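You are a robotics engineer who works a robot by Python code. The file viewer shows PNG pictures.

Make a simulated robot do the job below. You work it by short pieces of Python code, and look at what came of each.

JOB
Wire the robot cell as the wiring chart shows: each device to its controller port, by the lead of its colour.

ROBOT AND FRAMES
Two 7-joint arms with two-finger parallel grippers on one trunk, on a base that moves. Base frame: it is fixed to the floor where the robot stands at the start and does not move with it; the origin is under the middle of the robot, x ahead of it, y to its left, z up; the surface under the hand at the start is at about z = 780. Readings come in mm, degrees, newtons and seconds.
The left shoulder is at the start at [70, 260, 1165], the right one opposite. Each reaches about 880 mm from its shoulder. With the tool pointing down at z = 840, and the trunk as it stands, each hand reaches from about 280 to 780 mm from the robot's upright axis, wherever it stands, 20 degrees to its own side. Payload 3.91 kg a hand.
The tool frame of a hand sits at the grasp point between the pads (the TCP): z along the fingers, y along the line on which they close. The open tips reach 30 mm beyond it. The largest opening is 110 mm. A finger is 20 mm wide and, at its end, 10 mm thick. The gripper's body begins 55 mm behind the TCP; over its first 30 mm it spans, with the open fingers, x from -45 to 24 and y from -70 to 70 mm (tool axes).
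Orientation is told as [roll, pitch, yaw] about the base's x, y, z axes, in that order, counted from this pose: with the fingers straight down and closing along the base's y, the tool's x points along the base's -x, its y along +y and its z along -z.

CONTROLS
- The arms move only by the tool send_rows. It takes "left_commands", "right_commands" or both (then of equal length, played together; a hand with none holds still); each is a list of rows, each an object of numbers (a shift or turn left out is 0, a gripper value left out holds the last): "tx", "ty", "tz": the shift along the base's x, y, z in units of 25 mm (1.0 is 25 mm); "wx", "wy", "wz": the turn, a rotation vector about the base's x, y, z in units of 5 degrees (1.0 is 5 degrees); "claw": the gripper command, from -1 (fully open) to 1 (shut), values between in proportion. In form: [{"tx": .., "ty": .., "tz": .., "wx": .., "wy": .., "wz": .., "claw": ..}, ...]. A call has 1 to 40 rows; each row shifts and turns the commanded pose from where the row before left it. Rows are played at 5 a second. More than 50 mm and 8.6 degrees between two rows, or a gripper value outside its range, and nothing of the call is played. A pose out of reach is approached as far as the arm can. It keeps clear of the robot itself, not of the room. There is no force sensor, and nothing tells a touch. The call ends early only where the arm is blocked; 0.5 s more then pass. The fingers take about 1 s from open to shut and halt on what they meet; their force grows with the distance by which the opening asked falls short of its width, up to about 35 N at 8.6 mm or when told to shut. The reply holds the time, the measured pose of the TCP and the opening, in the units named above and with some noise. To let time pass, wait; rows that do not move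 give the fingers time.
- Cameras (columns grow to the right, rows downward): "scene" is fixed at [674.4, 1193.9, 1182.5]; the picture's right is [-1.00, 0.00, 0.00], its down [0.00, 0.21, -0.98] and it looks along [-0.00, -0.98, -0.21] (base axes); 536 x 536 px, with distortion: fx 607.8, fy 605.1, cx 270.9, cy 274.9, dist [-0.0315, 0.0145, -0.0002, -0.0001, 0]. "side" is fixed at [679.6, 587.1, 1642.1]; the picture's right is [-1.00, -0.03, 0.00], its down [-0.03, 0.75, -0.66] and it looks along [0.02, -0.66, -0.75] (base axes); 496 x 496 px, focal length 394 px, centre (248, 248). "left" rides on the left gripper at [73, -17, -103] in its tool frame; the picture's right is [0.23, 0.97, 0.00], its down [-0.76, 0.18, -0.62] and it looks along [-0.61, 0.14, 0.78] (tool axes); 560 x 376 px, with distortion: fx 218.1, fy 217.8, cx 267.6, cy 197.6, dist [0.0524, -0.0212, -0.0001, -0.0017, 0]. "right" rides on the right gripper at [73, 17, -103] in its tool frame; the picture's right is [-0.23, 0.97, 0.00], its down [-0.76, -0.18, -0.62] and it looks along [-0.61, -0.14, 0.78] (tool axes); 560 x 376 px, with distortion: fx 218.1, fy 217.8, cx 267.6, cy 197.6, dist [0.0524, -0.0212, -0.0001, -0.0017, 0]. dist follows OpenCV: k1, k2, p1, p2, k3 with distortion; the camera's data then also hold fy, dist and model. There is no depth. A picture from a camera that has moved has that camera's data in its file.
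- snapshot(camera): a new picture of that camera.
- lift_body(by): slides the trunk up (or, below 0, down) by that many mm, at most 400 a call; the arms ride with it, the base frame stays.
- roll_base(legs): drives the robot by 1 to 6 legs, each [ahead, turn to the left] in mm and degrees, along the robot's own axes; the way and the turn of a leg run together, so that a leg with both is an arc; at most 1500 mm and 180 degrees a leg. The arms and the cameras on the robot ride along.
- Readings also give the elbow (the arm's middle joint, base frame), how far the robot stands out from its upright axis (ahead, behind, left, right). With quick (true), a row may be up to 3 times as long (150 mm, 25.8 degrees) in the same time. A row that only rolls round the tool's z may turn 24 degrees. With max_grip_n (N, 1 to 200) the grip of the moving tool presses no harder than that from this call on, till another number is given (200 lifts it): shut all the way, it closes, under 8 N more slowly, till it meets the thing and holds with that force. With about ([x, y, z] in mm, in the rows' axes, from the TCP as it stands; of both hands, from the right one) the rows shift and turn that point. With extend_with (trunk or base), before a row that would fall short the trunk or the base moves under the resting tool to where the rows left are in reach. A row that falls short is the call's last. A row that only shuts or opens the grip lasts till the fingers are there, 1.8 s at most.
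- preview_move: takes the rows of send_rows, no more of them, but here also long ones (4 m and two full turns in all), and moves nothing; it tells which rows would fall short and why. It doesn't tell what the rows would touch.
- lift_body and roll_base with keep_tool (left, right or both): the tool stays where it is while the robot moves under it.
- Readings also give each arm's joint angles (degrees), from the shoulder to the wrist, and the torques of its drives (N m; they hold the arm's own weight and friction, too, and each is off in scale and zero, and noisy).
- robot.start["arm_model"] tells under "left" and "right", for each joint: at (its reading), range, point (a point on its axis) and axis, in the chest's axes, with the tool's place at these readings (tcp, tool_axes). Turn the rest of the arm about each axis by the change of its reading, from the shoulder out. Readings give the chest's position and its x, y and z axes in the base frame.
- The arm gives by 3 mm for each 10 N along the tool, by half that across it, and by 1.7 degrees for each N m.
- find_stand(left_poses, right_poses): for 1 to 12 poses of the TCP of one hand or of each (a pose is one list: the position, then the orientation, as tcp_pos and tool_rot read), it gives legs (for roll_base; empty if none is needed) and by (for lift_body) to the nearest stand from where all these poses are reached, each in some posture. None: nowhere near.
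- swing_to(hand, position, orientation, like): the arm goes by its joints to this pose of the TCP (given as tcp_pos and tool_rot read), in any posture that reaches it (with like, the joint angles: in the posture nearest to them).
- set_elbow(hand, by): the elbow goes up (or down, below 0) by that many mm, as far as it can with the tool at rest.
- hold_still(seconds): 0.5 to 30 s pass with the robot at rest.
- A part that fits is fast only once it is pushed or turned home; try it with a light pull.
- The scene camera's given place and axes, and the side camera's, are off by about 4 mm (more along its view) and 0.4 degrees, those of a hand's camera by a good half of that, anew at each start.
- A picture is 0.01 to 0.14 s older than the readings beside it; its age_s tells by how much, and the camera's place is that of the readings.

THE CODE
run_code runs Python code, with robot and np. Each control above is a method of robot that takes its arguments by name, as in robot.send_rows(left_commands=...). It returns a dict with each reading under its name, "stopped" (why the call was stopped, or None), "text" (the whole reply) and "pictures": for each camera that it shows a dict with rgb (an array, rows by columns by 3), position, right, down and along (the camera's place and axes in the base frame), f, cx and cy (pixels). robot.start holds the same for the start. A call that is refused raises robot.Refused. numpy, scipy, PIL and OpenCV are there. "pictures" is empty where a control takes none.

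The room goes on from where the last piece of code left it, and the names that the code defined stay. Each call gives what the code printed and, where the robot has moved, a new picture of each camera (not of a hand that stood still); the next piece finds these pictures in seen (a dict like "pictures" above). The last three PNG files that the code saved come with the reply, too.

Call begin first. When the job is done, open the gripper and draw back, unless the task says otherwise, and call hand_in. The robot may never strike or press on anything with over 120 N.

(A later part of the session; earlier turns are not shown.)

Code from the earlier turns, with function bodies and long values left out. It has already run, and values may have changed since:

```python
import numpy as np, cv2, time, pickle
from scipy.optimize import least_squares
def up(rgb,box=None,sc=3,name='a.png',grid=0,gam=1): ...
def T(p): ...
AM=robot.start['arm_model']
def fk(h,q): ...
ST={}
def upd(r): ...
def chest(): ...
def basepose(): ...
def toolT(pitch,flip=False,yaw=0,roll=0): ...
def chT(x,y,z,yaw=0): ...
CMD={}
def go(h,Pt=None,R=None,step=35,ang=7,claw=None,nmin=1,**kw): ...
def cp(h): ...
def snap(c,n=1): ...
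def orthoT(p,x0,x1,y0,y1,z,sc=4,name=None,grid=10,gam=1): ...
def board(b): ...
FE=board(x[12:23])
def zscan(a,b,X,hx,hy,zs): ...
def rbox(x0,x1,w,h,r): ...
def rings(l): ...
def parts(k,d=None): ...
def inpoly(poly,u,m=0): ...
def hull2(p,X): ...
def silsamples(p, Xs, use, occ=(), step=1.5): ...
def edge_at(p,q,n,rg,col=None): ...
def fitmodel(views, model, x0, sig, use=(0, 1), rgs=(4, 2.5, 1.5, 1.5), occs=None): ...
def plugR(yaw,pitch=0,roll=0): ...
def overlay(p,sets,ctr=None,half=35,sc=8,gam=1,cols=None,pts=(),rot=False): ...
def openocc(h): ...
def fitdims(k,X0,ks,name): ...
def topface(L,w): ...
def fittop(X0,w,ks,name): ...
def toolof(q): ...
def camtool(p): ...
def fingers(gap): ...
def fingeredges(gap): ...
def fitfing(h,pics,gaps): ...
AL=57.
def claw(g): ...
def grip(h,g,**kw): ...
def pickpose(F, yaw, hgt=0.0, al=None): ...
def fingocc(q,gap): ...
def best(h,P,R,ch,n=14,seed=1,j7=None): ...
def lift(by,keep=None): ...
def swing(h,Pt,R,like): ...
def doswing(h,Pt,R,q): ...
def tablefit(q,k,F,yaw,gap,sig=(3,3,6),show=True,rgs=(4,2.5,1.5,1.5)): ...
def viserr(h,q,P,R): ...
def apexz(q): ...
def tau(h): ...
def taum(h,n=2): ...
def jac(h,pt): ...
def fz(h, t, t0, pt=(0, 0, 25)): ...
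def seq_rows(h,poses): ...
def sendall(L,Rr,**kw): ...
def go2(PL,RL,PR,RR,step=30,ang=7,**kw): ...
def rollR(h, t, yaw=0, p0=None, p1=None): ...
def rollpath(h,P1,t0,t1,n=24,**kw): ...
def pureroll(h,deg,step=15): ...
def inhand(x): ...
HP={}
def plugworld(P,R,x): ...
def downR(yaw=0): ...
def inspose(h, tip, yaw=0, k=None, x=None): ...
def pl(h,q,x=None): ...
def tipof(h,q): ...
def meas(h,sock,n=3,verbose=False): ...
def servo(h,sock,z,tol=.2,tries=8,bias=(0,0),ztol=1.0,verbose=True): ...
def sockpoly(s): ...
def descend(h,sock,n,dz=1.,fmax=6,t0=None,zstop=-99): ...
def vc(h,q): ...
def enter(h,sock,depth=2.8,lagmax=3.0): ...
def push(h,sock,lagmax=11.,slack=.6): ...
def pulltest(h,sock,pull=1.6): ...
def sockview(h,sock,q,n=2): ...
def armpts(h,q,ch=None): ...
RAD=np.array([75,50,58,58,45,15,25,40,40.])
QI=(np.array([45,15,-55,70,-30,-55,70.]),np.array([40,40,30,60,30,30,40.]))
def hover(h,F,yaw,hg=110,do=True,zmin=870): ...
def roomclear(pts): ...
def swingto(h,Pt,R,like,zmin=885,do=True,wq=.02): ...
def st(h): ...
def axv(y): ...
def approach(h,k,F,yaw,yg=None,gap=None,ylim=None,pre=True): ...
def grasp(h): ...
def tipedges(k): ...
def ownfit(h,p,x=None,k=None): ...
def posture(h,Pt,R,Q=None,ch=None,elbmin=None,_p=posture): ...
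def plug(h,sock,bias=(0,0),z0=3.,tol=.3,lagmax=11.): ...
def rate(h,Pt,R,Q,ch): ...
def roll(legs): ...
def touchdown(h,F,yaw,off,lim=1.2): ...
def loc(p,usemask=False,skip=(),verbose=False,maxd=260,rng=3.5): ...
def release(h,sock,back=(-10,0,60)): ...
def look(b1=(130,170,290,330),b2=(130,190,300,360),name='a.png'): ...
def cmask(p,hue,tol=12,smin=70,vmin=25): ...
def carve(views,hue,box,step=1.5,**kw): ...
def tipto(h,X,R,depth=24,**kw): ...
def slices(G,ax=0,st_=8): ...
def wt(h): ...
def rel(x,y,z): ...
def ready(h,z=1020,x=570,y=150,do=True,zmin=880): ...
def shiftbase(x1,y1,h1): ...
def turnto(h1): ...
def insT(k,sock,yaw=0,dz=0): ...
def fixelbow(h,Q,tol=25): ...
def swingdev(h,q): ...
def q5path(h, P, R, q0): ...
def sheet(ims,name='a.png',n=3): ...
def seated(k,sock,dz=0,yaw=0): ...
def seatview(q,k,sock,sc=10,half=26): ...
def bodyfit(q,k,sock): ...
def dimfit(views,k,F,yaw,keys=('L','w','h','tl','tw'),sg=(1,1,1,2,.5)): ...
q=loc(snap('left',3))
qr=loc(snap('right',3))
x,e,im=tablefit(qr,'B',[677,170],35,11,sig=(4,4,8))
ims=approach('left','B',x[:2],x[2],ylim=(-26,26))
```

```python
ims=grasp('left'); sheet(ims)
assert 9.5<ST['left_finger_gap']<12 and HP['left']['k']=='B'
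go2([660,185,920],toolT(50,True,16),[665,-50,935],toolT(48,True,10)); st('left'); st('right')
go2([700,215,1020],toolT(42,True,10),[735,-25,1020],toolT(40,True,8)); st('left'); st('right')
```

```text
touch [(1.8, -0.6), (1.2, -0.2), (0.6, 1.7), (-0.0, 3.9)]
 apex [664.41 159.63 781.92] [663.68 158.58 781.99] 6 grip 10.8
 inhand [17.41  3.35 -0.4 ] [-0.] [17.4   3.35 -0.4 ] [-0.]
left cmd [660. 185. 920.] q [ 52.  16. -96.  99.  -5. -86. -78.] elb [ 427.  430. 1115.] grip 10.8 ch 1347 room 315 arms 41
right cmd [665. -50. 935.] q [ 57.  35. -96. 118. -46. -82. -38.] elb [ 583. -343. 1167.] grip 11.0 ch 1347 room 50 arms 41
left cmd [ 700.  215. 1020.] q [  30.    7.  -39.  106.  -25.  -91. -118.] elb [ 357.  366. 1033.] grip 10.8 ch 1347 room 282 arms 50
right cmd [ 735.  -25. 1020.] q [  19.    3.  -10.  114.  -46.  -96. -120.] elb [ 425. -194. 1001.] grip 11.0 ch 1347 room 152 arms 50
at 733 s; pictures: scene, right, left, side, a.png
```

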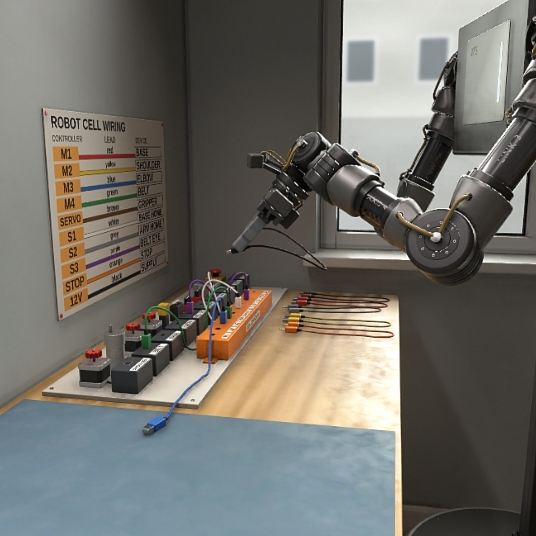

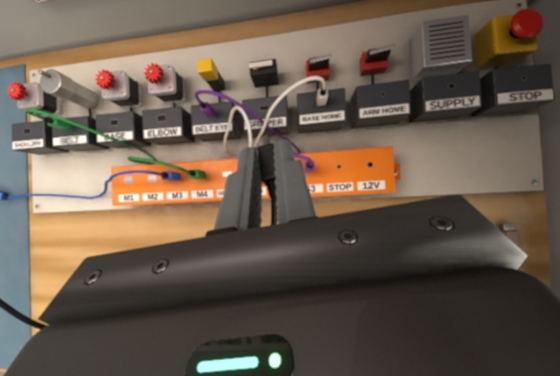

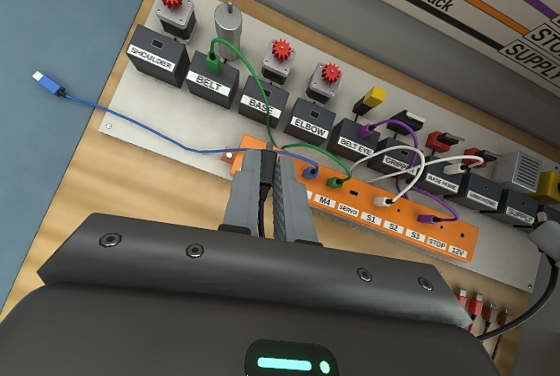

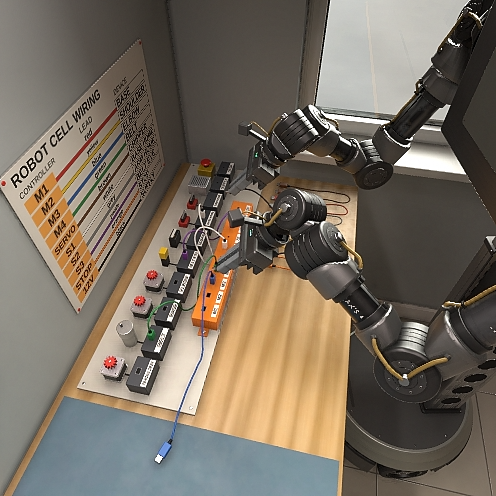

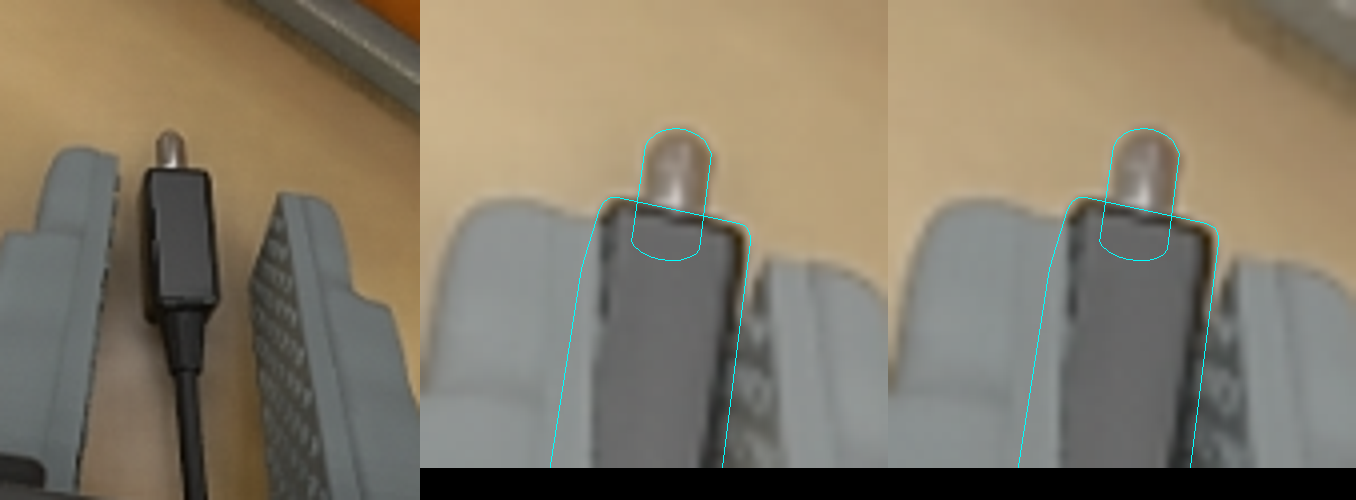

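```python
src='''
def roomat(hd):
    x,y,_=basepose(); return [round(roomclear(armpts('right',ST['right_joint angles'],chT(x,y,ST['chest position'][2],a)))) for a in np.linspace(basepose()[2],hd,4)]
def roll2(sgn=1):
    for k in range(2):
        sendall(pureroll('left',-90*sgn),pureroll('right',90*sgn)); st('right')
    st('left')
'''
open('lib29.py','w').write(src); exec(src)
roll2(); print(roomat(-14))
look((140,130,320,310),(160,170,340,350))
```

```text
right cmd [ 735.  -25. 1020.] q [ 20.  10. -23. 115. -18. -95. -44.] elb [ 437. -234. 1006.] grip 11.0 ch 1347 room 123 arms 120
right cmd [ 735.  -25. 1020.] q [ 24.  17. -37. 116.  10. -94.  33.] elb [ 457. -268. 1020.] grip 11.0 ch 1347 room 109 arms 51
left cmd [ 700.  215. 1020.] q [ 37.  10. -63. 104.  47. -91.  14.] elb [ 380.  384. 1054.] grip 10.8 ch 1347 room 282 arms 51
[110, 85, 71, 67]
at 737 s; pictures: scene, right, left, side, a.png
```

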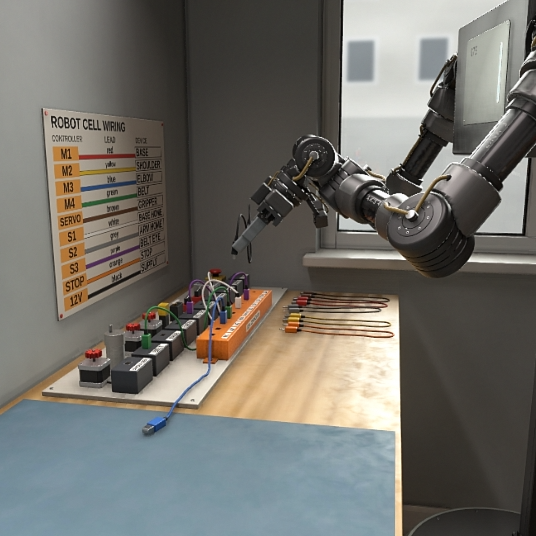

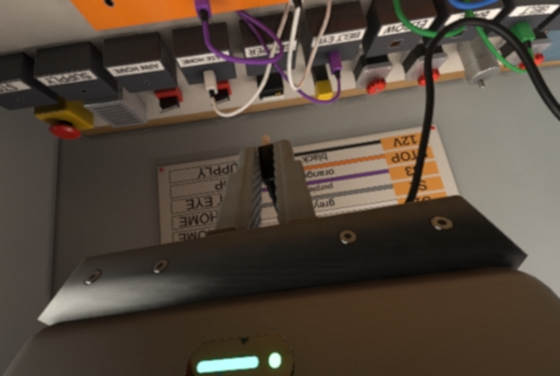

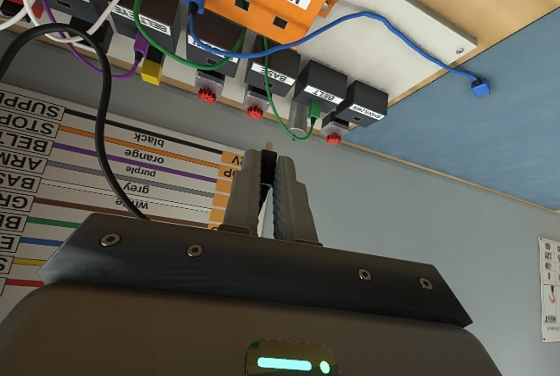

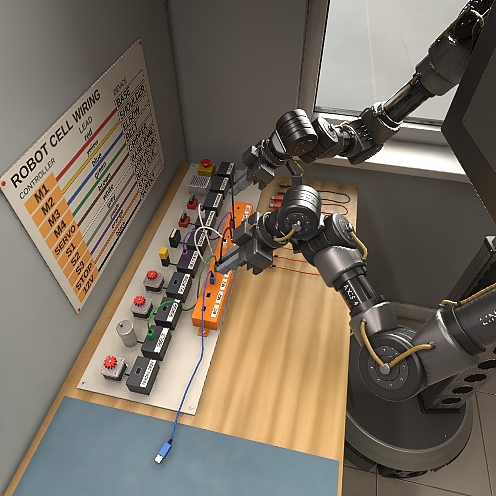

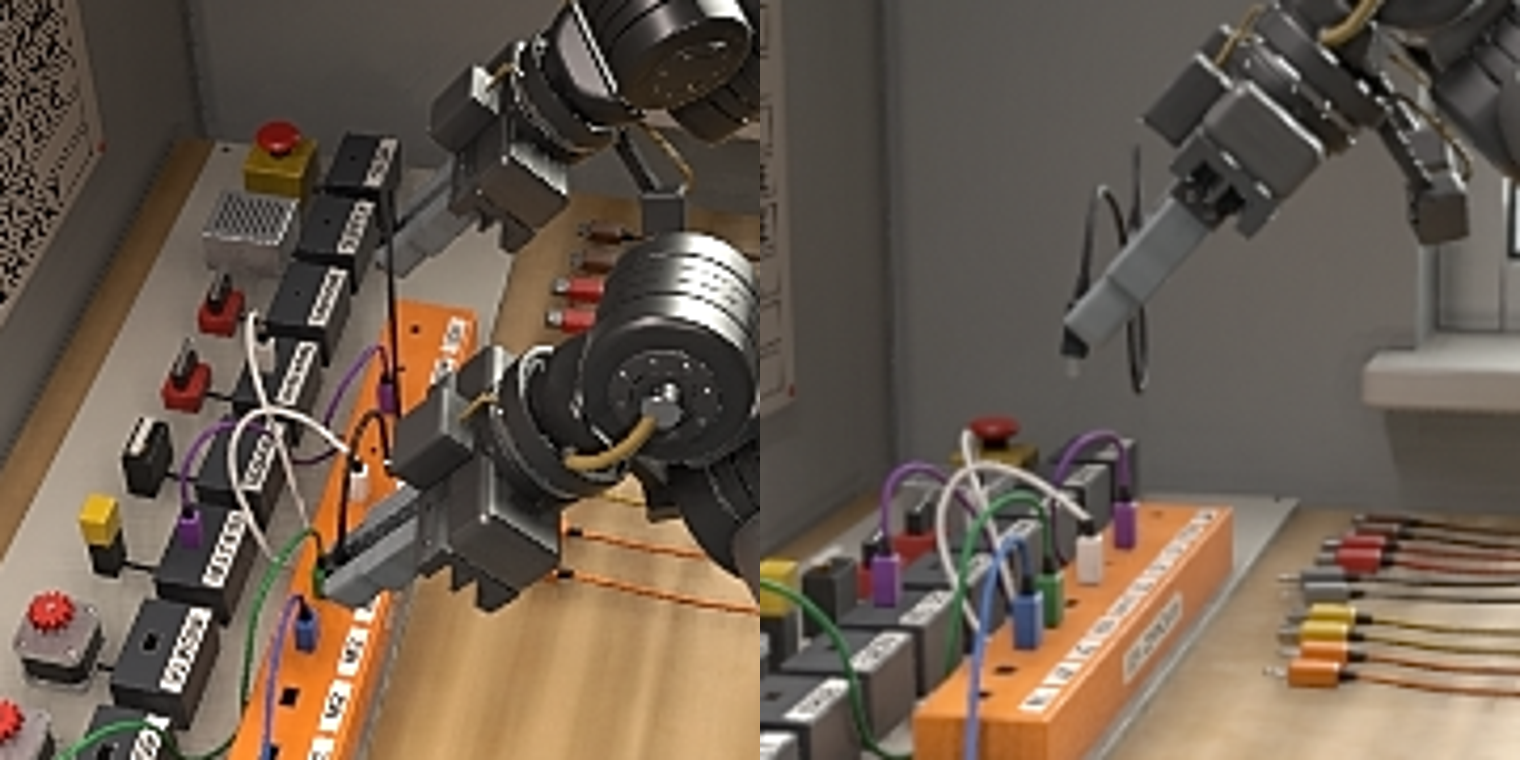

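```python
turnto(-13); st('right')
PL_,RL_=inspose('left',[812,0,828.7+190]); PR_,RR_=inspose('right',FE['SUPPLY']+[0,0,175])
go2(PL_,RL_,PR_,RR_); st('left'); st('right')
lift(-45); st('left'); st('right')
look((150,130,290,270),(160,200,300,340))
```

```text
base [145.   20.1 -13.2] None
[145.   20.1 -13.2]
right cmd [ 656. -276. 1021.] q [ 23.  16. -36. 116.  10. -94.  32.] elb [ 300. -372. 1019.] grip 11.0 ch 1348 room 66 arms 52
left cmd [ 791.   -0. 1065.] q [  46.    9.  -54.   95.   47. -106.   17.] elb [ 558.  230. 1097.] grip 10.8 ch 1347 room 193 arms 57
right cmd [ 840. -236. 1048.] q [ 44.  -9. -11.  71.  -1. -83.   2.] elb [ 444. -244. 1099.] grip 11.0 ch 1347 room 114 arms 57
left cmd [ 791.   -1. 1020.] q [  46.    9.  -54.   94.   48. -106.   16.] elb [ 559.  229. 1056.] grip 10.8 ch 1304 room 193 arms 57
right cmd [ 842. -236. 1002.] q [ 44.  -9. -11.  71.  -1. -83.   2.] elb [ 444. -245. 1057.] grip 11.0 ch 1304 room 113 arms 57
at 743 s; pictures: scene, right, left, side, a.png
```

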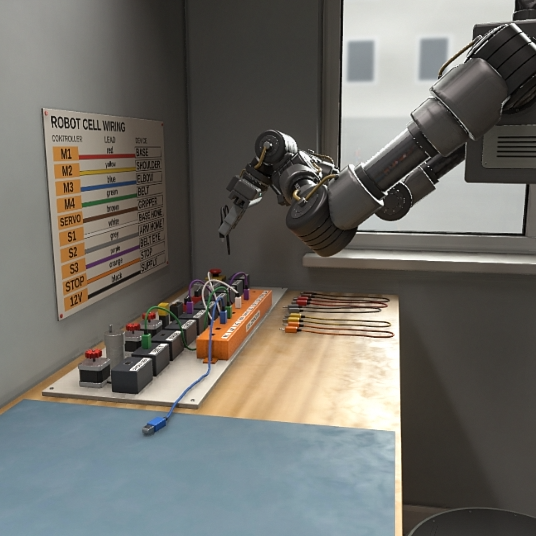

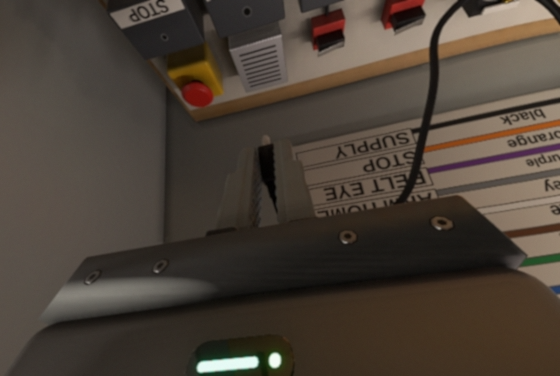

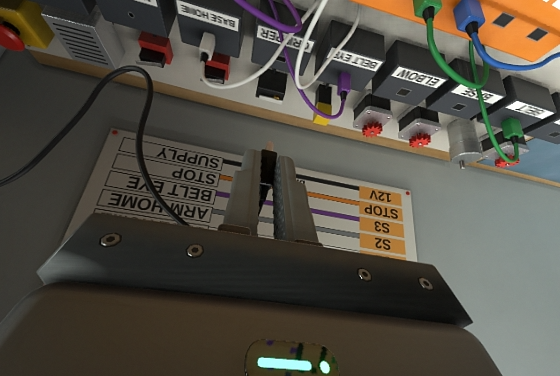

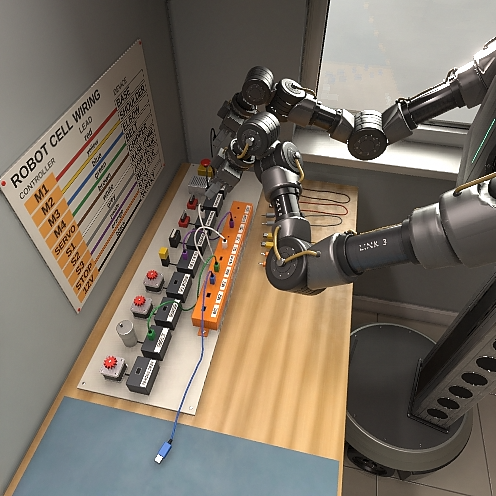

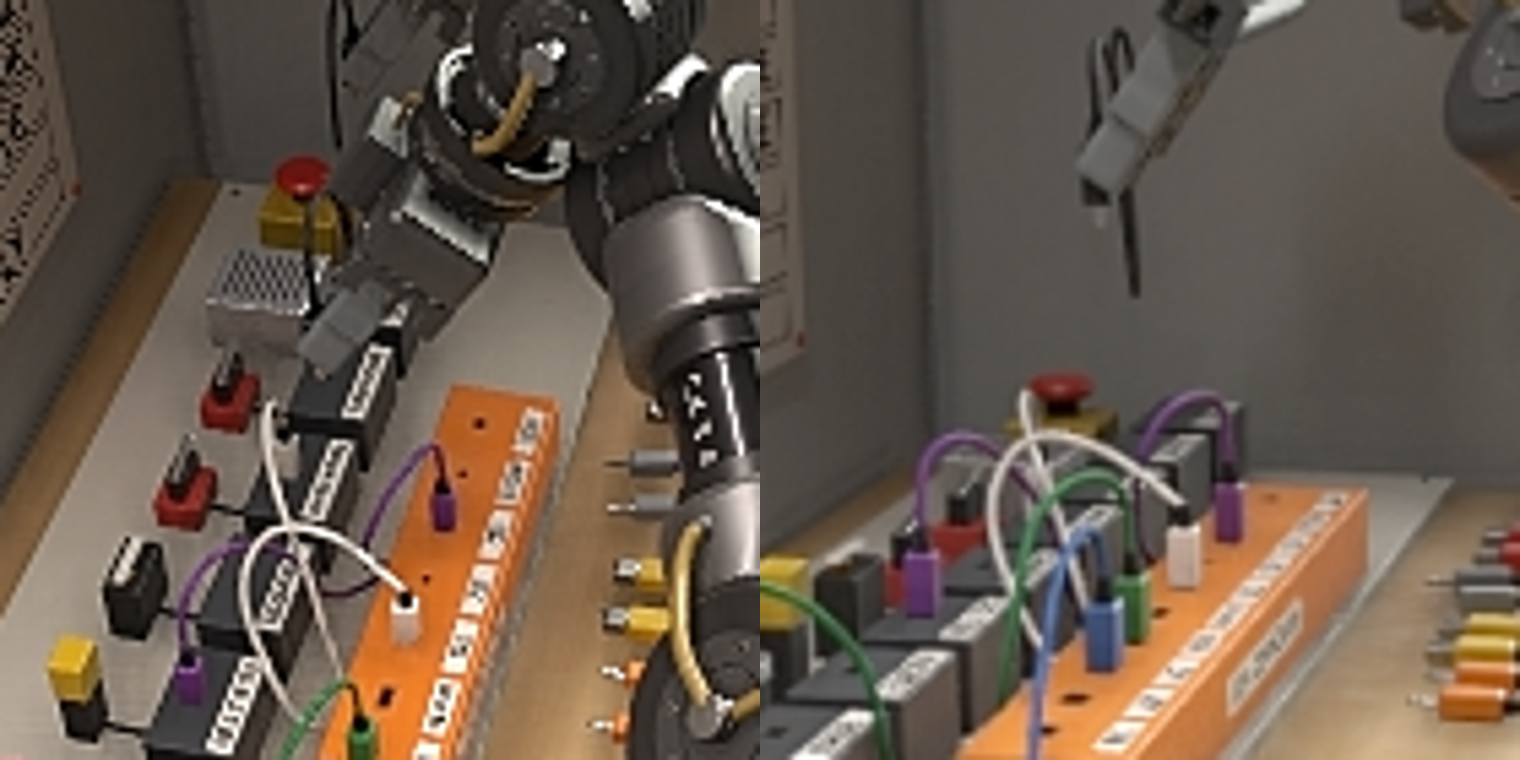

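```python
upd(robot.set_elbow(hand='right',by=45.))
PL_,RL_=inspose('left',[808,-10,828.7+125]); PR_,RR_=inspose('right',FE['SUPPLY']+[0,0,70])
go2(PL_,RL_,PR_,RR_,step=20)
go('right',inspose('right',FE['SUPPLY']+[0,0,25])[0],step=12); st('left'); st('right')
d,rot,q=meas('right','SUPPLY',verbose=True); print(d,rot,q['ng'])
x,r,im=ownfit('right',q); print(x,r)
sheet([im,sockview('right','SUPPLY',q)])
```

```text
left cmd [ 787.  -10. 1000.] q [  44.    8.  -55.   92.   48. -103.   17.] elb [ 549.  222. 1046.] grip 10.8 ch 1305 room 198 arms 76
right cmd [ 840. -236.  898.] q [ 48.   4. -33.  55. -35. -58.  52.] elb [ 446. -323. 1072.] grip 11.0 ch 1305 room 97 arms 76
loc [-0.15 -0.24 -1.75  0.06  0.09 -0.02] [('ARMHOME', 0.12), ('L_ARMHOME', 0.06), ('L_SUPPLY', 0.64), ('dSTOP', 0.06), ('L_dSTOP', 0.13)]
[-4.84 -1.99 24.92] [0.12 0.17 0.01] 4
[14.19  3.35  0.2   0.    0.    0.  ] [0.]
at 748 s; pictures: scene, right, left, side, a.png
```

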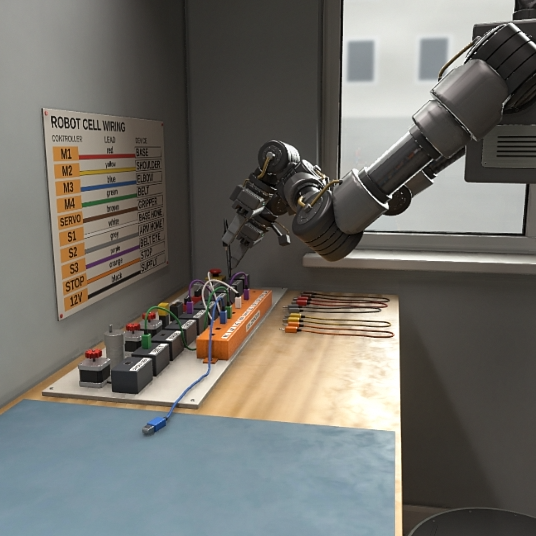

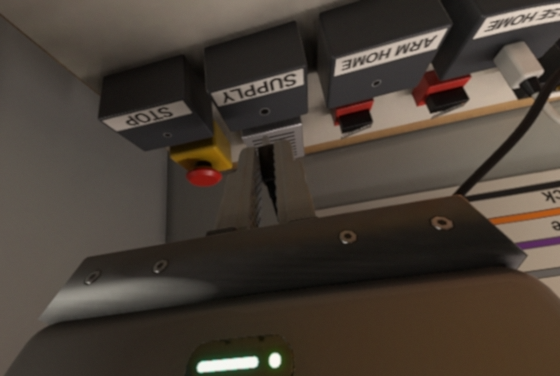

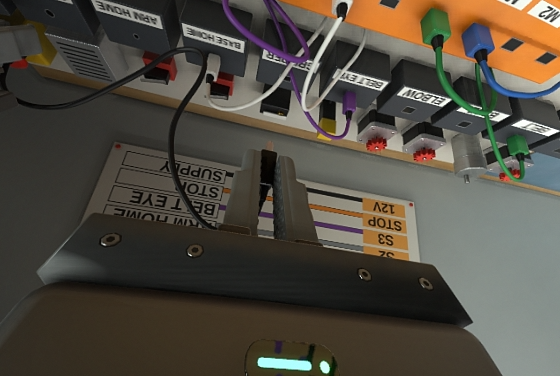

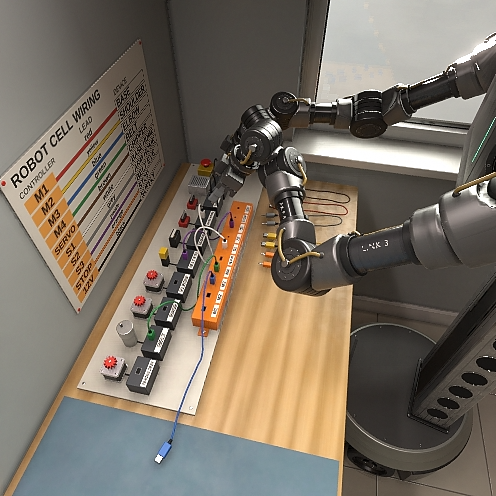

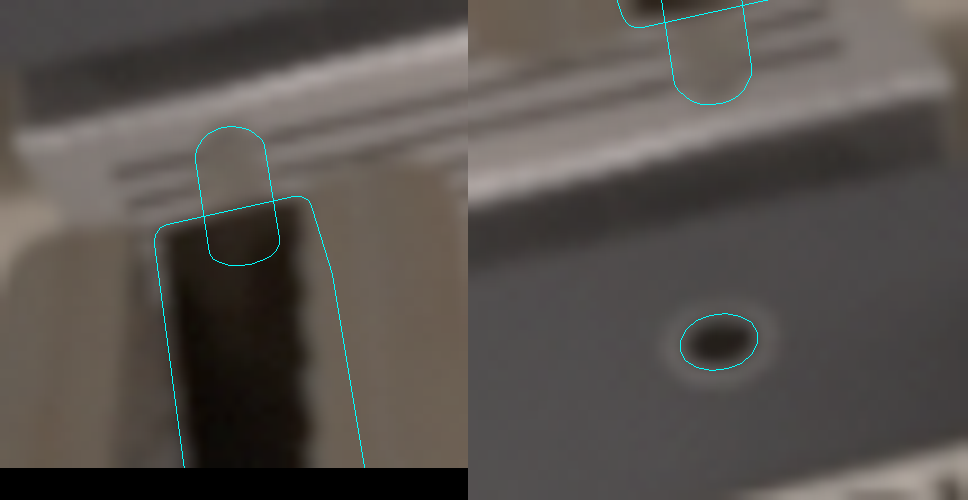

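```python
ok=plug('right','SUPPLY'); st('right')
```

```text
servo [-0.4  -0.39 10.64] [ 0.05  0.21 -0.  ] 4
 servo [1.04 0.16 3.25] [-0.03  0.06 -0.04] 4
 servo [ 0.11 -0.2   3.15] [-0.02  0.14 -0.06] 4
 enter (-0.7 -0.6 2.6|0.5) (-0.7 -0.9 1.3|0.2) (-0.1 -0.4 0.2|-0.0) (-0.1 -0.2 -0.2|0.5) (-0.1 -0.2 -0.8|0.9) (-0.0 -0.2 -1.8|1.0) (-0.0 -0.2 -1.8|1.9) (0.0 -0.1 -2.7|2.0) (0.0 -0.1 -2.9|2.7)
 push (0.0 -0.2 -3.8|3.3) (0.1 -0.1 -4.3|4.3) (0.0 -0.1 -4.6|5.4) (0.1 -0.2 -5.3|6.2) (0.1 -0.1 -8.9|4.2) (0.1 -0.2 -9.5|5.1) (0.1 -0.2 -9.5|6.5) (0.1 -0.2 -9.5|8.0)
 pull: depth 9.49 9.51 9.50  force 3.6 [-0.01 -0.18 -9.5 ]
SUPPLY seated 11.0
right cmd [ 843. -237.  862.] q [ 49.   3. -38.  48. -30. -51.  51.] elb [ 451. -316. 1072.] grip 11.0 ch 1304 room 105 arms 81
at 759 s; pictures: scene, right, side, a.png
```

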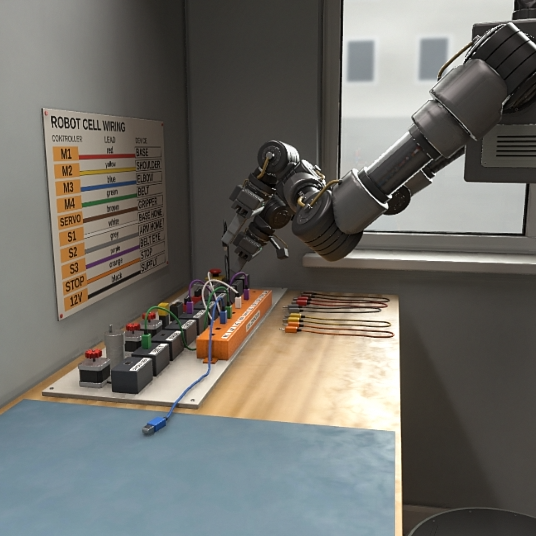

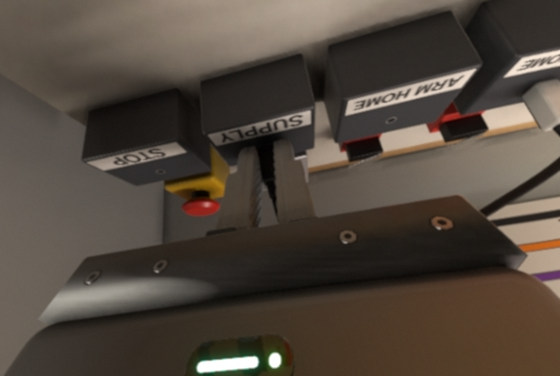

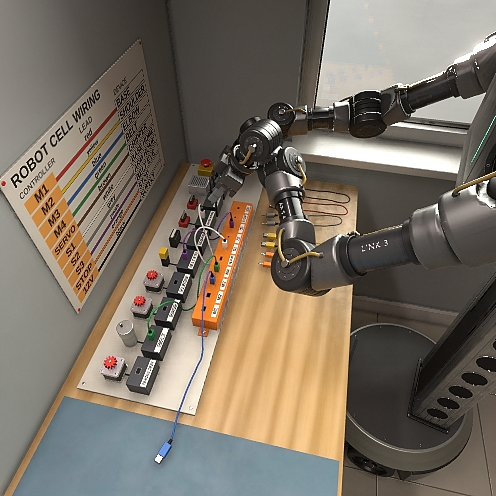

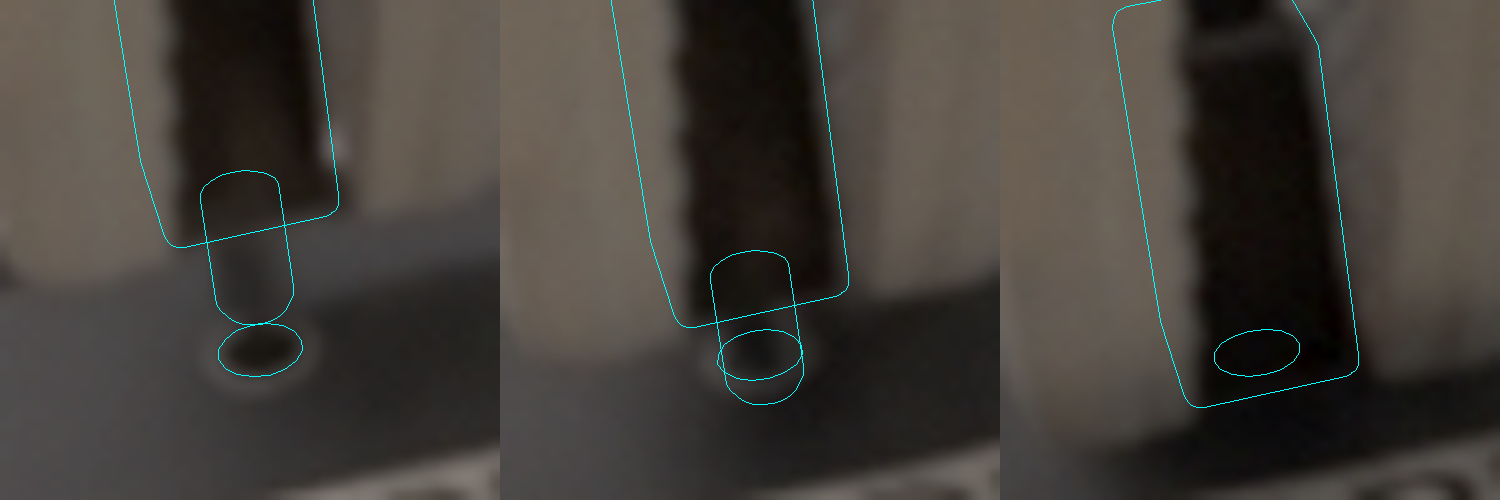

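```python
release('right','SUPPLY',back=(-10,0,70)); r=snap('right',2); up(r['rgb'][::-1,::-1],None,2,gam=.7)
src='''
def parktest(h,P,R,Q,Po,Ro,Qo=QI):
    o='right' if h=='left' else 'left'
    q,e,el=posture(h,P,R,Q); qo,eo,_=posture(o,Po,Ro,Qo); A=armpts(h,q); O=armpts(o,qo)
    print(np.round(P),q.round(),'err %.1f'%e,'elb',el.round(),'room %.0f'%roomclear(A),'gap %.0f'%(np.linalg.norm(A[:,None]-O[None],axis=2)-RAD[:,None]-RAD[None]).min()); return q
'''
open('lib30.py','w').write(src); exec(src)
for dz in(0,110):
  Po,Ro=inspose('left',FE['12V']+[0,0,dz])
  for P,pi,yw in[([740,-340,1030],33,0),([680,-345,1030],40,0),([620,-350,1020],45,-5),([700,-345,1060],45,5)]:
    parktest('right',np.array(P,float),toolT(pi,False,yw),QI,Po,Ro)
```

```text
[ 740. -340. 1030.] [ 64.  30. -50.  89. -83. -42. 115.] err 0.0 elb [ 424. -480. 1169.] room -33 gap 75
[ 680. -345. 1030.] [ 55.  38. -46. 109. -83. -47. 122.] err 0.0 elb [ 371. -516. 1142.] room -69 gap 67
[ 620. -350. 1020.] [ 52.  44. -51. 124. -83. -55. 137.] err 0.0 elb [ 332. -541. 1140.] room -75 gap 77
[ 700. -345. 1060.] [ 51.  35. -33. 107. -83. -47. 109.] err 0.0 elb [ 370. -502. 1120.] room -55 gap 83
[ 740. -340. 1030.] [ 64.  30. -50.  89. -83. -42. 115.] err 0.0 elb [ 424. -480. 1169.] room -33 gap 23
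[ 680. -345. 1030.] [ 55.  38. -46. 109. -83. -47. 122.] err 0.0 elb [ 371. -516. 1142.] room -69 gap 51
[ 620. -350. 1020.] [ 52.  44. -51. 124. -83. -55. 137.] err 0.0 elb [ 332. -541. 1140.] room -75 gap 81
[ 700. -345. 1060.] [ 51.  35. -33. 107. -83. -47. 109.] err 0.0 elb [ 370. -502. 1120.] room -55 gap 59
at 763 s; pictures: scene, right, side, a.png
```

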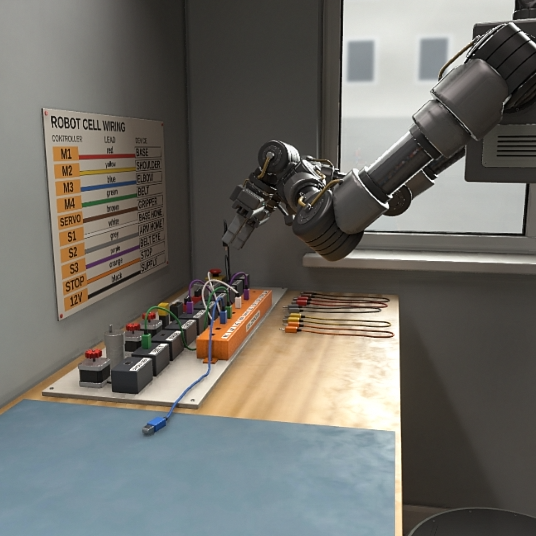

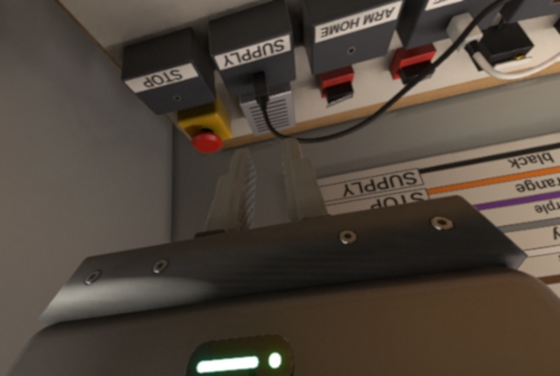

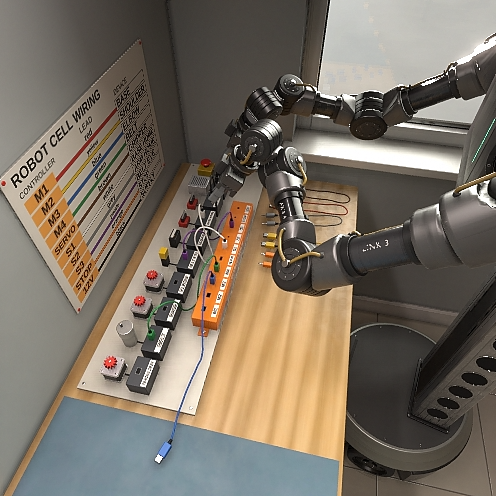

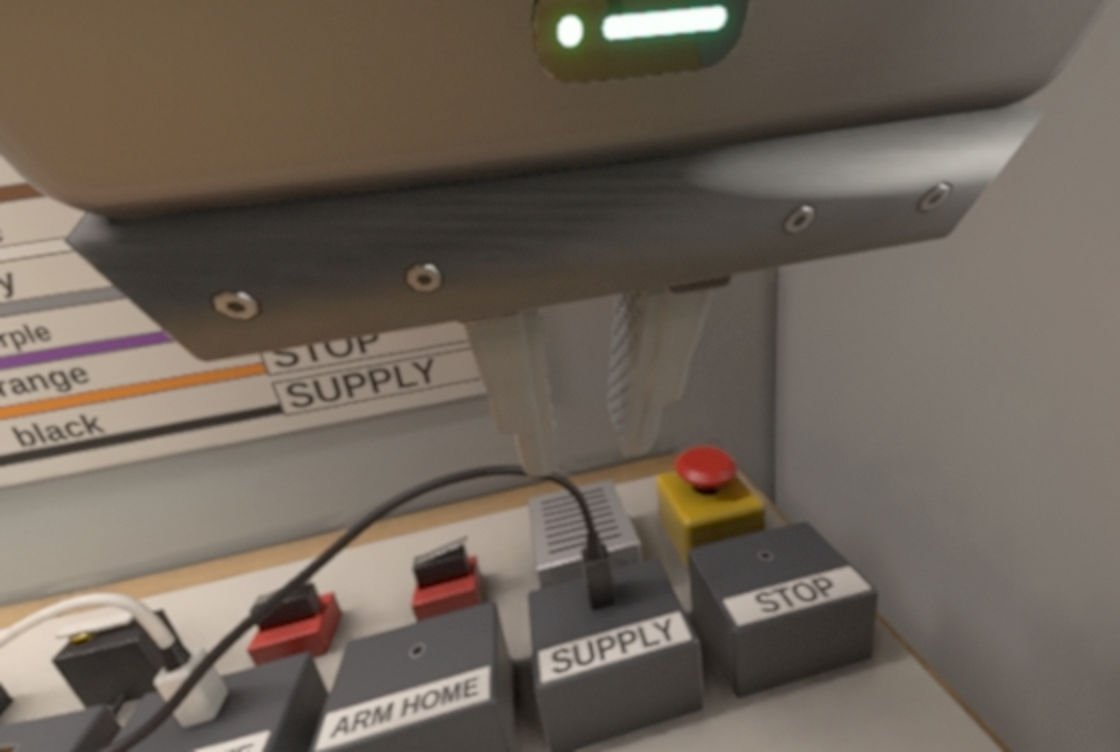

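```python
QL=(np.array([30,5,-15,100,0,-90,10.]),np.array([40,20,20,60,40,30,60.]))
st('right')
for dz in(110,0):
  Po,Ro=inspose('left',FE['12V']+[0,0,dz])
  for P,pi,yw in[([740,-340,1030],33,-10),([700,-350,1030],40,-10),([660,-360,1040],45,-15),([700,-345,1080],45,-10),([640,-360,1100],55,-15)]:
    parktest('right',np.array(P,float),toolT(pi,False,yw),QL,Po,Ro)
```

```text
right cmd [ 824. -237.  950.] q [ 47.   3. -25.  66. -48. -69.  58.] elb [ 444. -322. 1066.] grip 19.9 ch 1303 room 90 arms 51
[ 740. -340. 1030.] [ 34.  -0.  -8.  98.  10. -99.  -4.] err 0.0 elb [ 389. -294. 1006.] room 17 gap 18
[ 700. -350. 1030.] [ 26.   1.  -7. 110.  13. -96.  -9.] err 0.0 elb [ 345. -293.  977.] room 9 gap 34
[ 660. -360. 1040.] [ 21.   7.  -9. 120.  10. -95.   3.] err 0.0 elb [ 305. -320.  961.] room 30 gap 61
[ 700. -345. 1080.] [ 29.   2.  -8. 115.  13. -98.  -6.] err 0.0 elb [ 359. -303.  987.] room 16 gap 48
[ 640. -360. 1100.] [ 21.   9.  -9. 130.   7. -95.   7.] err 0.0 elb [ 300. -336.  963.] room 23 gap 64
[ 740. -340. 1030.] [ 34.  -0.  -8.  98.  10. -99.  -4.] err 0.0 elb [ 389. -294. 1006.] room 17 gap 75
[ 700. -350. 1030.] [ 26.   1.  -7. 110.  13. -96.  -9.] err 0.0 elb [ 345. -293.  977.] room 9 gap 67
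[ 660. -360. 1040.] [ 21.   7.  -9. 120.  10. -95.   3.] err 0.0 elb [ 305. -320.  961.] room 30 gap 74
[ 700. -345. 1080.] [ 29.   2.  -8. 115.  13. -98.  -6.] err 0.0 elb [ 359. -303.  987.] room 16 gap 84
[ 640. -360. 1100.] [ 21.   9.  -9. 130.   7. -95.   7.] err 0.0 elb [ 300. -336.  963.] room 23 gap 103
at 763 s; pictures: none, as the robot has not moved
```

```python
src='''
from scipy.optimize import minimize
def findpark(h,others,zlow=960,qref=None):
    o='right' if h=='left' else 'left'; Os=[armpts(o,posture(o,P,R,QI)[0]) for P,R in others]+[armpts(o,ST[o+'_joint angles'])]
    q0=np.array(ST[h+'_joint angles'],float); rg=np.array(AM[h]['range']); qr=q0 if qref is None else np.array(qref,float)
    def terms(q):
        A=armpts(h,q); g=min((np.linalg.norm(A[:,None]-O[None],axis=2)-RAD[:,None]-RAD[None]).min() for O in Os)
        return roomclear(A),g,(A[:,2]-RAD)[1:].min()
    def f(q):
        r,g,z=terms(q); return max(0,75-r)**2+max(0,75-g)**2+max(0,zlow-z)**2+.03*((q-qr)**2).sum()
    s=minimize(f,qr,method='Powell',bounds=list(zip(rg[:,0]+15,rg[:,1]-15)),options=dict(xtol=.5,ftol=.01)); q=s.x
    c,C=chest(); p,r,_,_=fk(h,q); print('park',q.round(),np.round(terms(q)),T(C@p+c).round()); return T(C@p+c),C@r,q
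'''
open('lib31.py','w').write(src); exec(src)
pk=findpark('right',[inspose('left',FE['12V']+[0,0,dz]) for dz in(0,100)]+[inspose('left',[800,-165,940])])
swingto('right',*pk,do=False)
```

```text
park [ 86.   5. -25.  66. -48. -38.  59.] [  75.  154. 1339.] [ 897. -181. 1474.]
swing right [ 86.   5. -25.  66. -48. -38.  58.] ikerr 0.0 low 909 overboard 909 gap 48 room 54
at 763 s; pictures: none, as the robot has not moved
```

```python
src='''
def findpark(h,others,zlow=960,qref=None,want=65):
    o='right' if h=='left' else 'left'; Os=[armpts(o,posture(o,P,R,QI)[0]) for P,R in others]+[armpts(o,ST[o+'_joint angles'])]
    q0=np.array(ST[h+'_joint angles'],float); rg=np.array(AM[h]['range']); qr=q0 if qref is None else np.array(qref,float)
    def terms(q):
        A=armpts(h,q); g=min((np.linalg.norm(A[:,None]-O[None],axis=2)-RAD[:,None]-RAD[None]).min() for O in Os)
        return roomclear(A),g,(A[:,2]-RAD)[1:].min(),(A[:,0]+RAD).max()
    def f(q):
        r,g,z,x=terms(q); return np.r_[max(0,want-r),max(0,want-g),max(0,zlow-z),max(0,x-880),.2*(q-qr)]
    rng=np.random.default_rng(0); best=None
    for i in range(8):
        s=least_squares(f,np.clip(qr+rng.normal(0,15,7)*(i>0),rg[:,0]+16,rg[:,1]-16),bounds=(rg[:,0]+15,rg[:,1]-15),diff_step=None,max_nfev=60)
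        if best is None or s.cost<best.cost: best=s
    q=best.x; c,C=chest(); p,r,_,_=fk(h,q); print('park',q.round(),np.round(terms(q)),T(C@p+c).round()); return T(C@p+c),C@r,q
'''
open('lib31.py','w').write(src); exec(src)
go('right',cp('right')+[-15,-15,60],step=20); st('right')
pk=findpark('right',[inspose('left',FE['12V']+[0,0,dz]) for dz in(0,100)]+[inspose('left',[800,-165,940])])
swingto('right',*pk,do=False)
```

```text
right cmd [ 809. -252. 1010.] q [ 48.  -2.  -7.  72. -68. -82.  64.] elb [ 455. -300. 1073.] grip 19.9 ch 1303 room 67 arms 54
park [ 63.   0.  -9.  82. -69. -89.  60.] [  65.   65. 1191.  880.] [ 841. -288. 1228.]
swing right [ 63.   0.  -9.  82. -69. -89.  60.] ikerr 0.0 low 970 overboard 970 gap 54 room 64
at 764 s; pictures: scene, right, side
```

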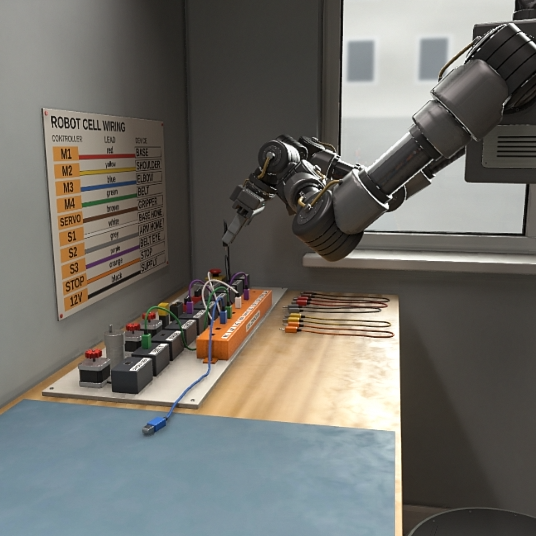

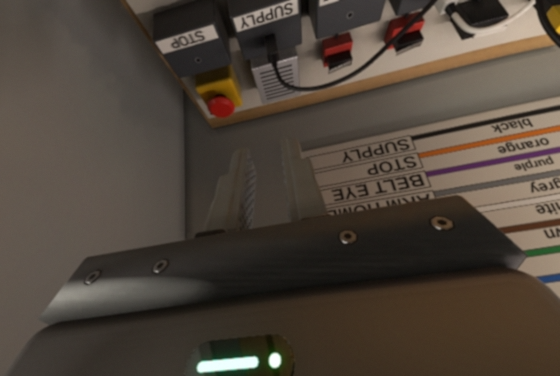

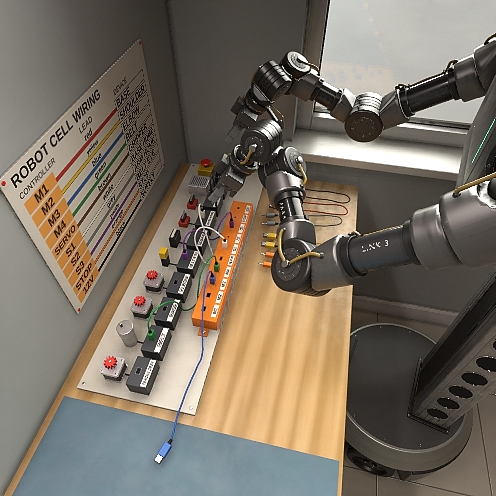

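```python
swingto('right',*pk)
go('left',inspose('left',[790,-80,828.7+125])[0],step=20)
go('left',inspose('left',[772,-145,828.7+105])[0],step=20); st('left')
l=snap('left',3); up(l['rgb'][::-1,::-1],(140,120,560,376),3,'b.png',gam=.7)
look((170,130,280,240),(180,210,300,330))
```

```text
swing right [ 63.   0.  -9.  82. -69. -89.  60.] ikerr 0.0 low 970 overboard 970 gap 54 room 64
right cmd [ 841. -288. 1228.] q [ 64.   0. -10.  81. -70. -88.  62.] elb [ 502. -323. 1161.] grip 19.9 ch 1303 room 65 arms 159
left cmd [ 751. -145.  980.] q [ 47.  -9. -62.  74.  46. -97.  26.] elb [ 528.  112. 1062.] grip 10.8 ch 1303 room 206 arms 95
at 768 s; pictures: scene, right, left, side, b.png, a.png
```

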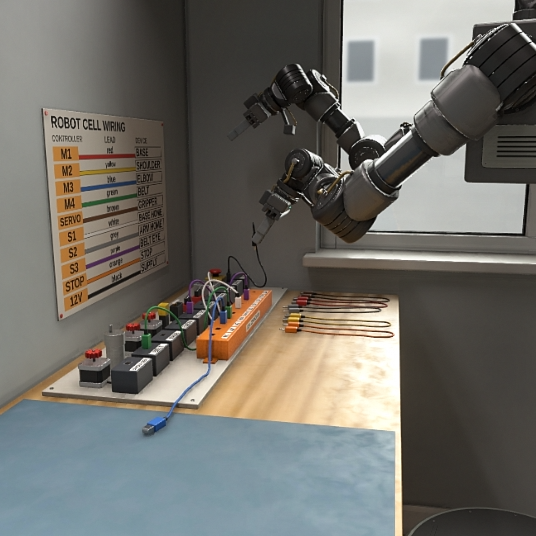

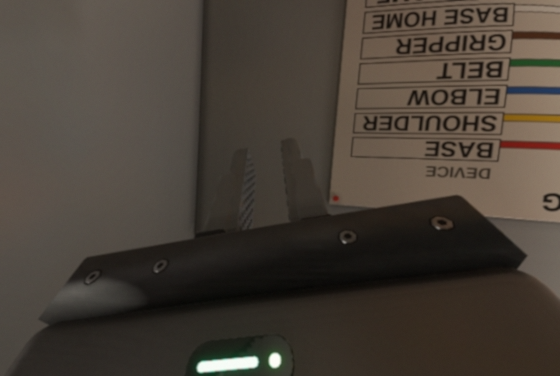

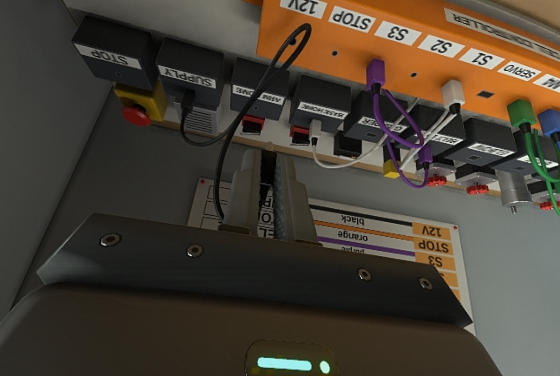

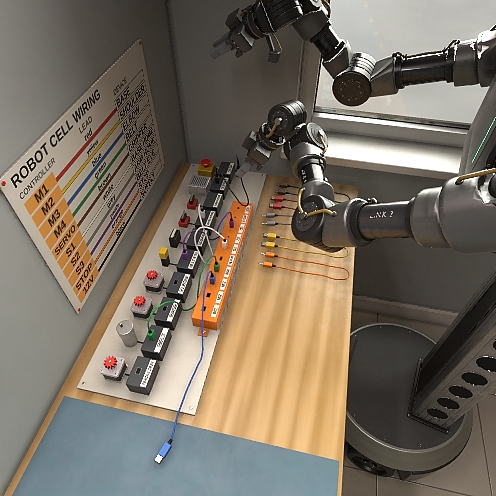

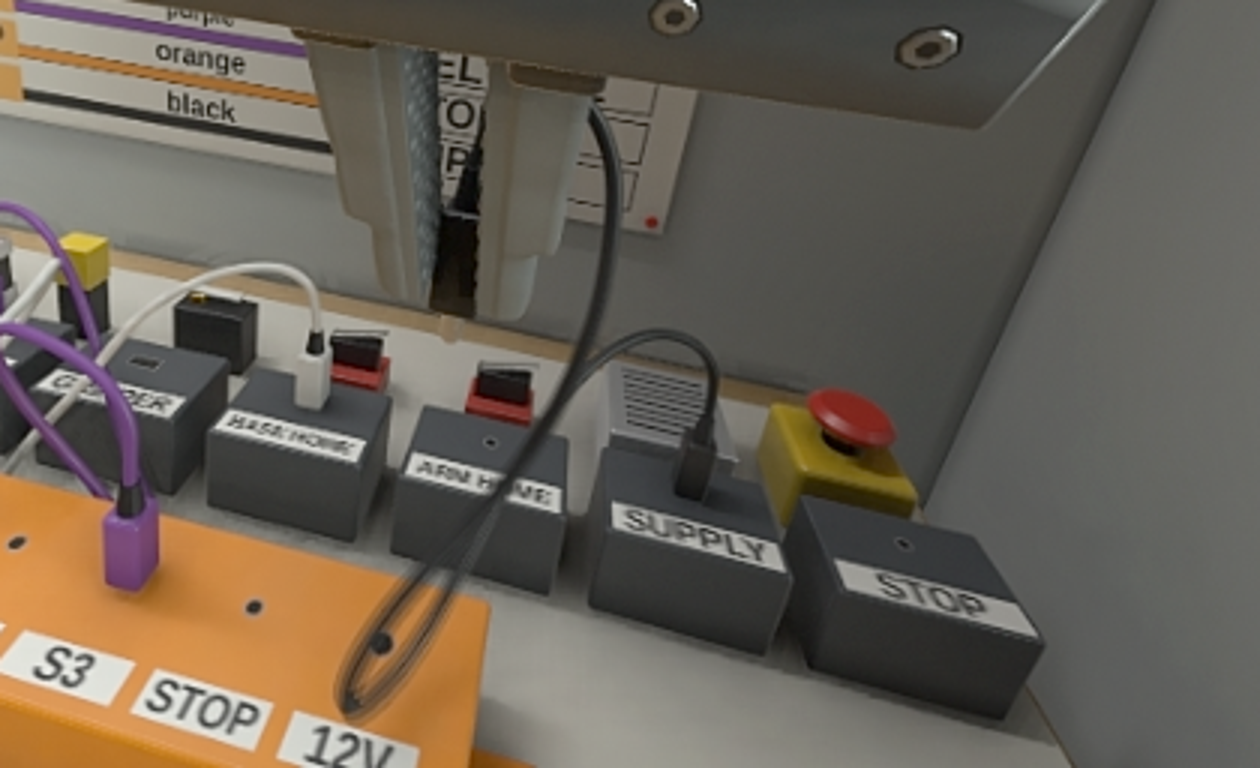

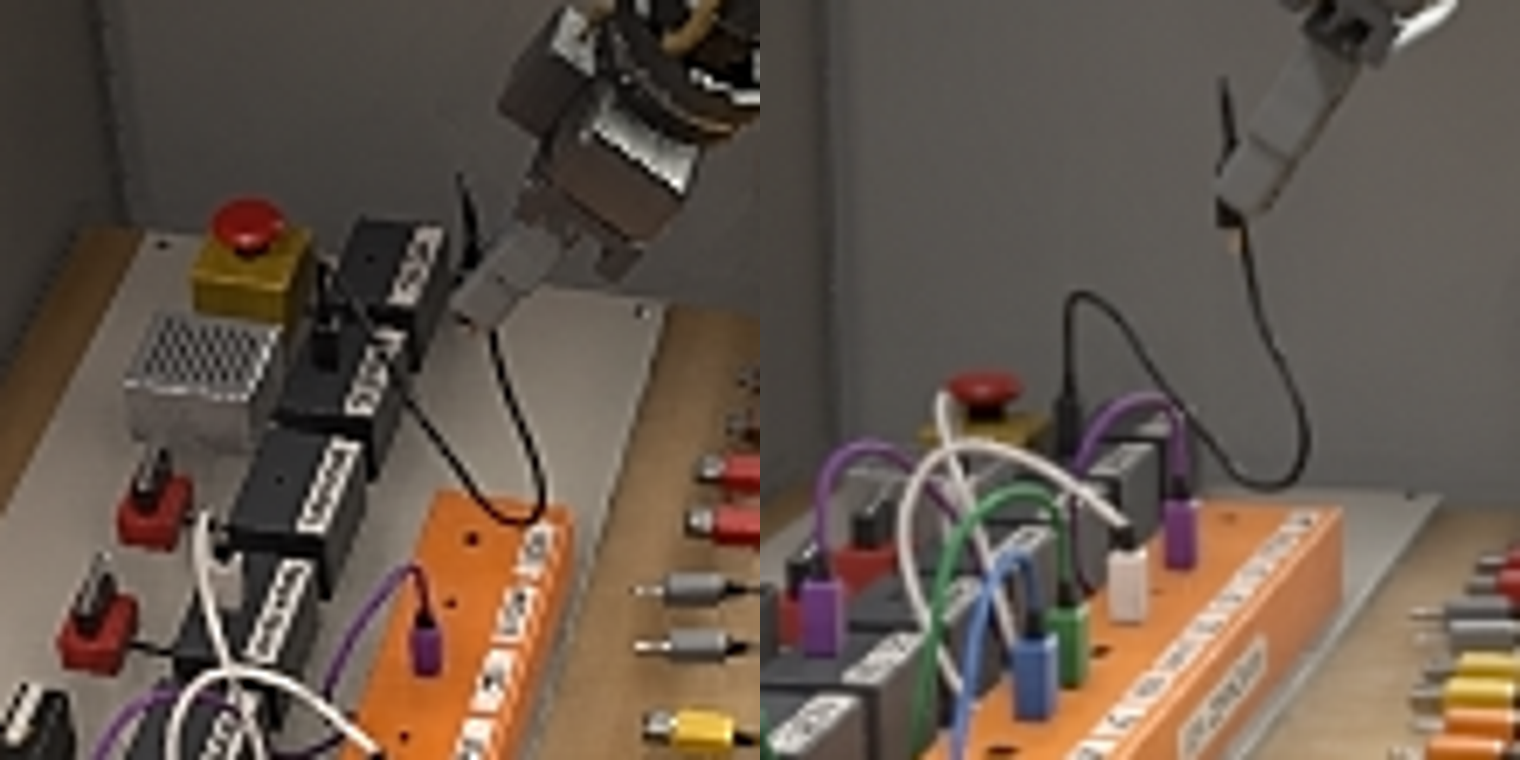

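```python
for P in([800,-205,935],[790,-205,880]):
    Pt,R=inspose('left',P,-8); q,e,el=posture('left',Pt,R,QI); A=armpts('left',q); O=armpts('right',ST['right_joint angles'])
    print(q.round(),e,(np.linalg.norm(A[:,None]-O[None],axis=2)-RAD[:,None]-RAD[None]).min())
go('left',*inspose('left',[800,-205,935],-8),step=15); upd(robot.hold_still(seconds=.7)); st('left')
l=snap('left',3); up(l['rgb'][::-1,::-1],(140,120,560,376),3,'b.png',gam=.7)
look((170,130,280,240),(180,210,300,330))
```

```text
[ 55. -14. -45.  57. -37. -83.  87.] 0.004114484701137938 52.27540536373155
[ 53. -12. -54.  54. -33. -76.  90.] 0.003590661122113791 93.25846679446684
left cmd [ 779. -202.  982.] q [ 50. -15. -46.  62.  -7. -86.  58.] elb [ 530.   80. 1086.] grip 10.8 ch 1302 room 153 arms 51
at 771 s; pictures: scene, left, side, b.png, a.png
```

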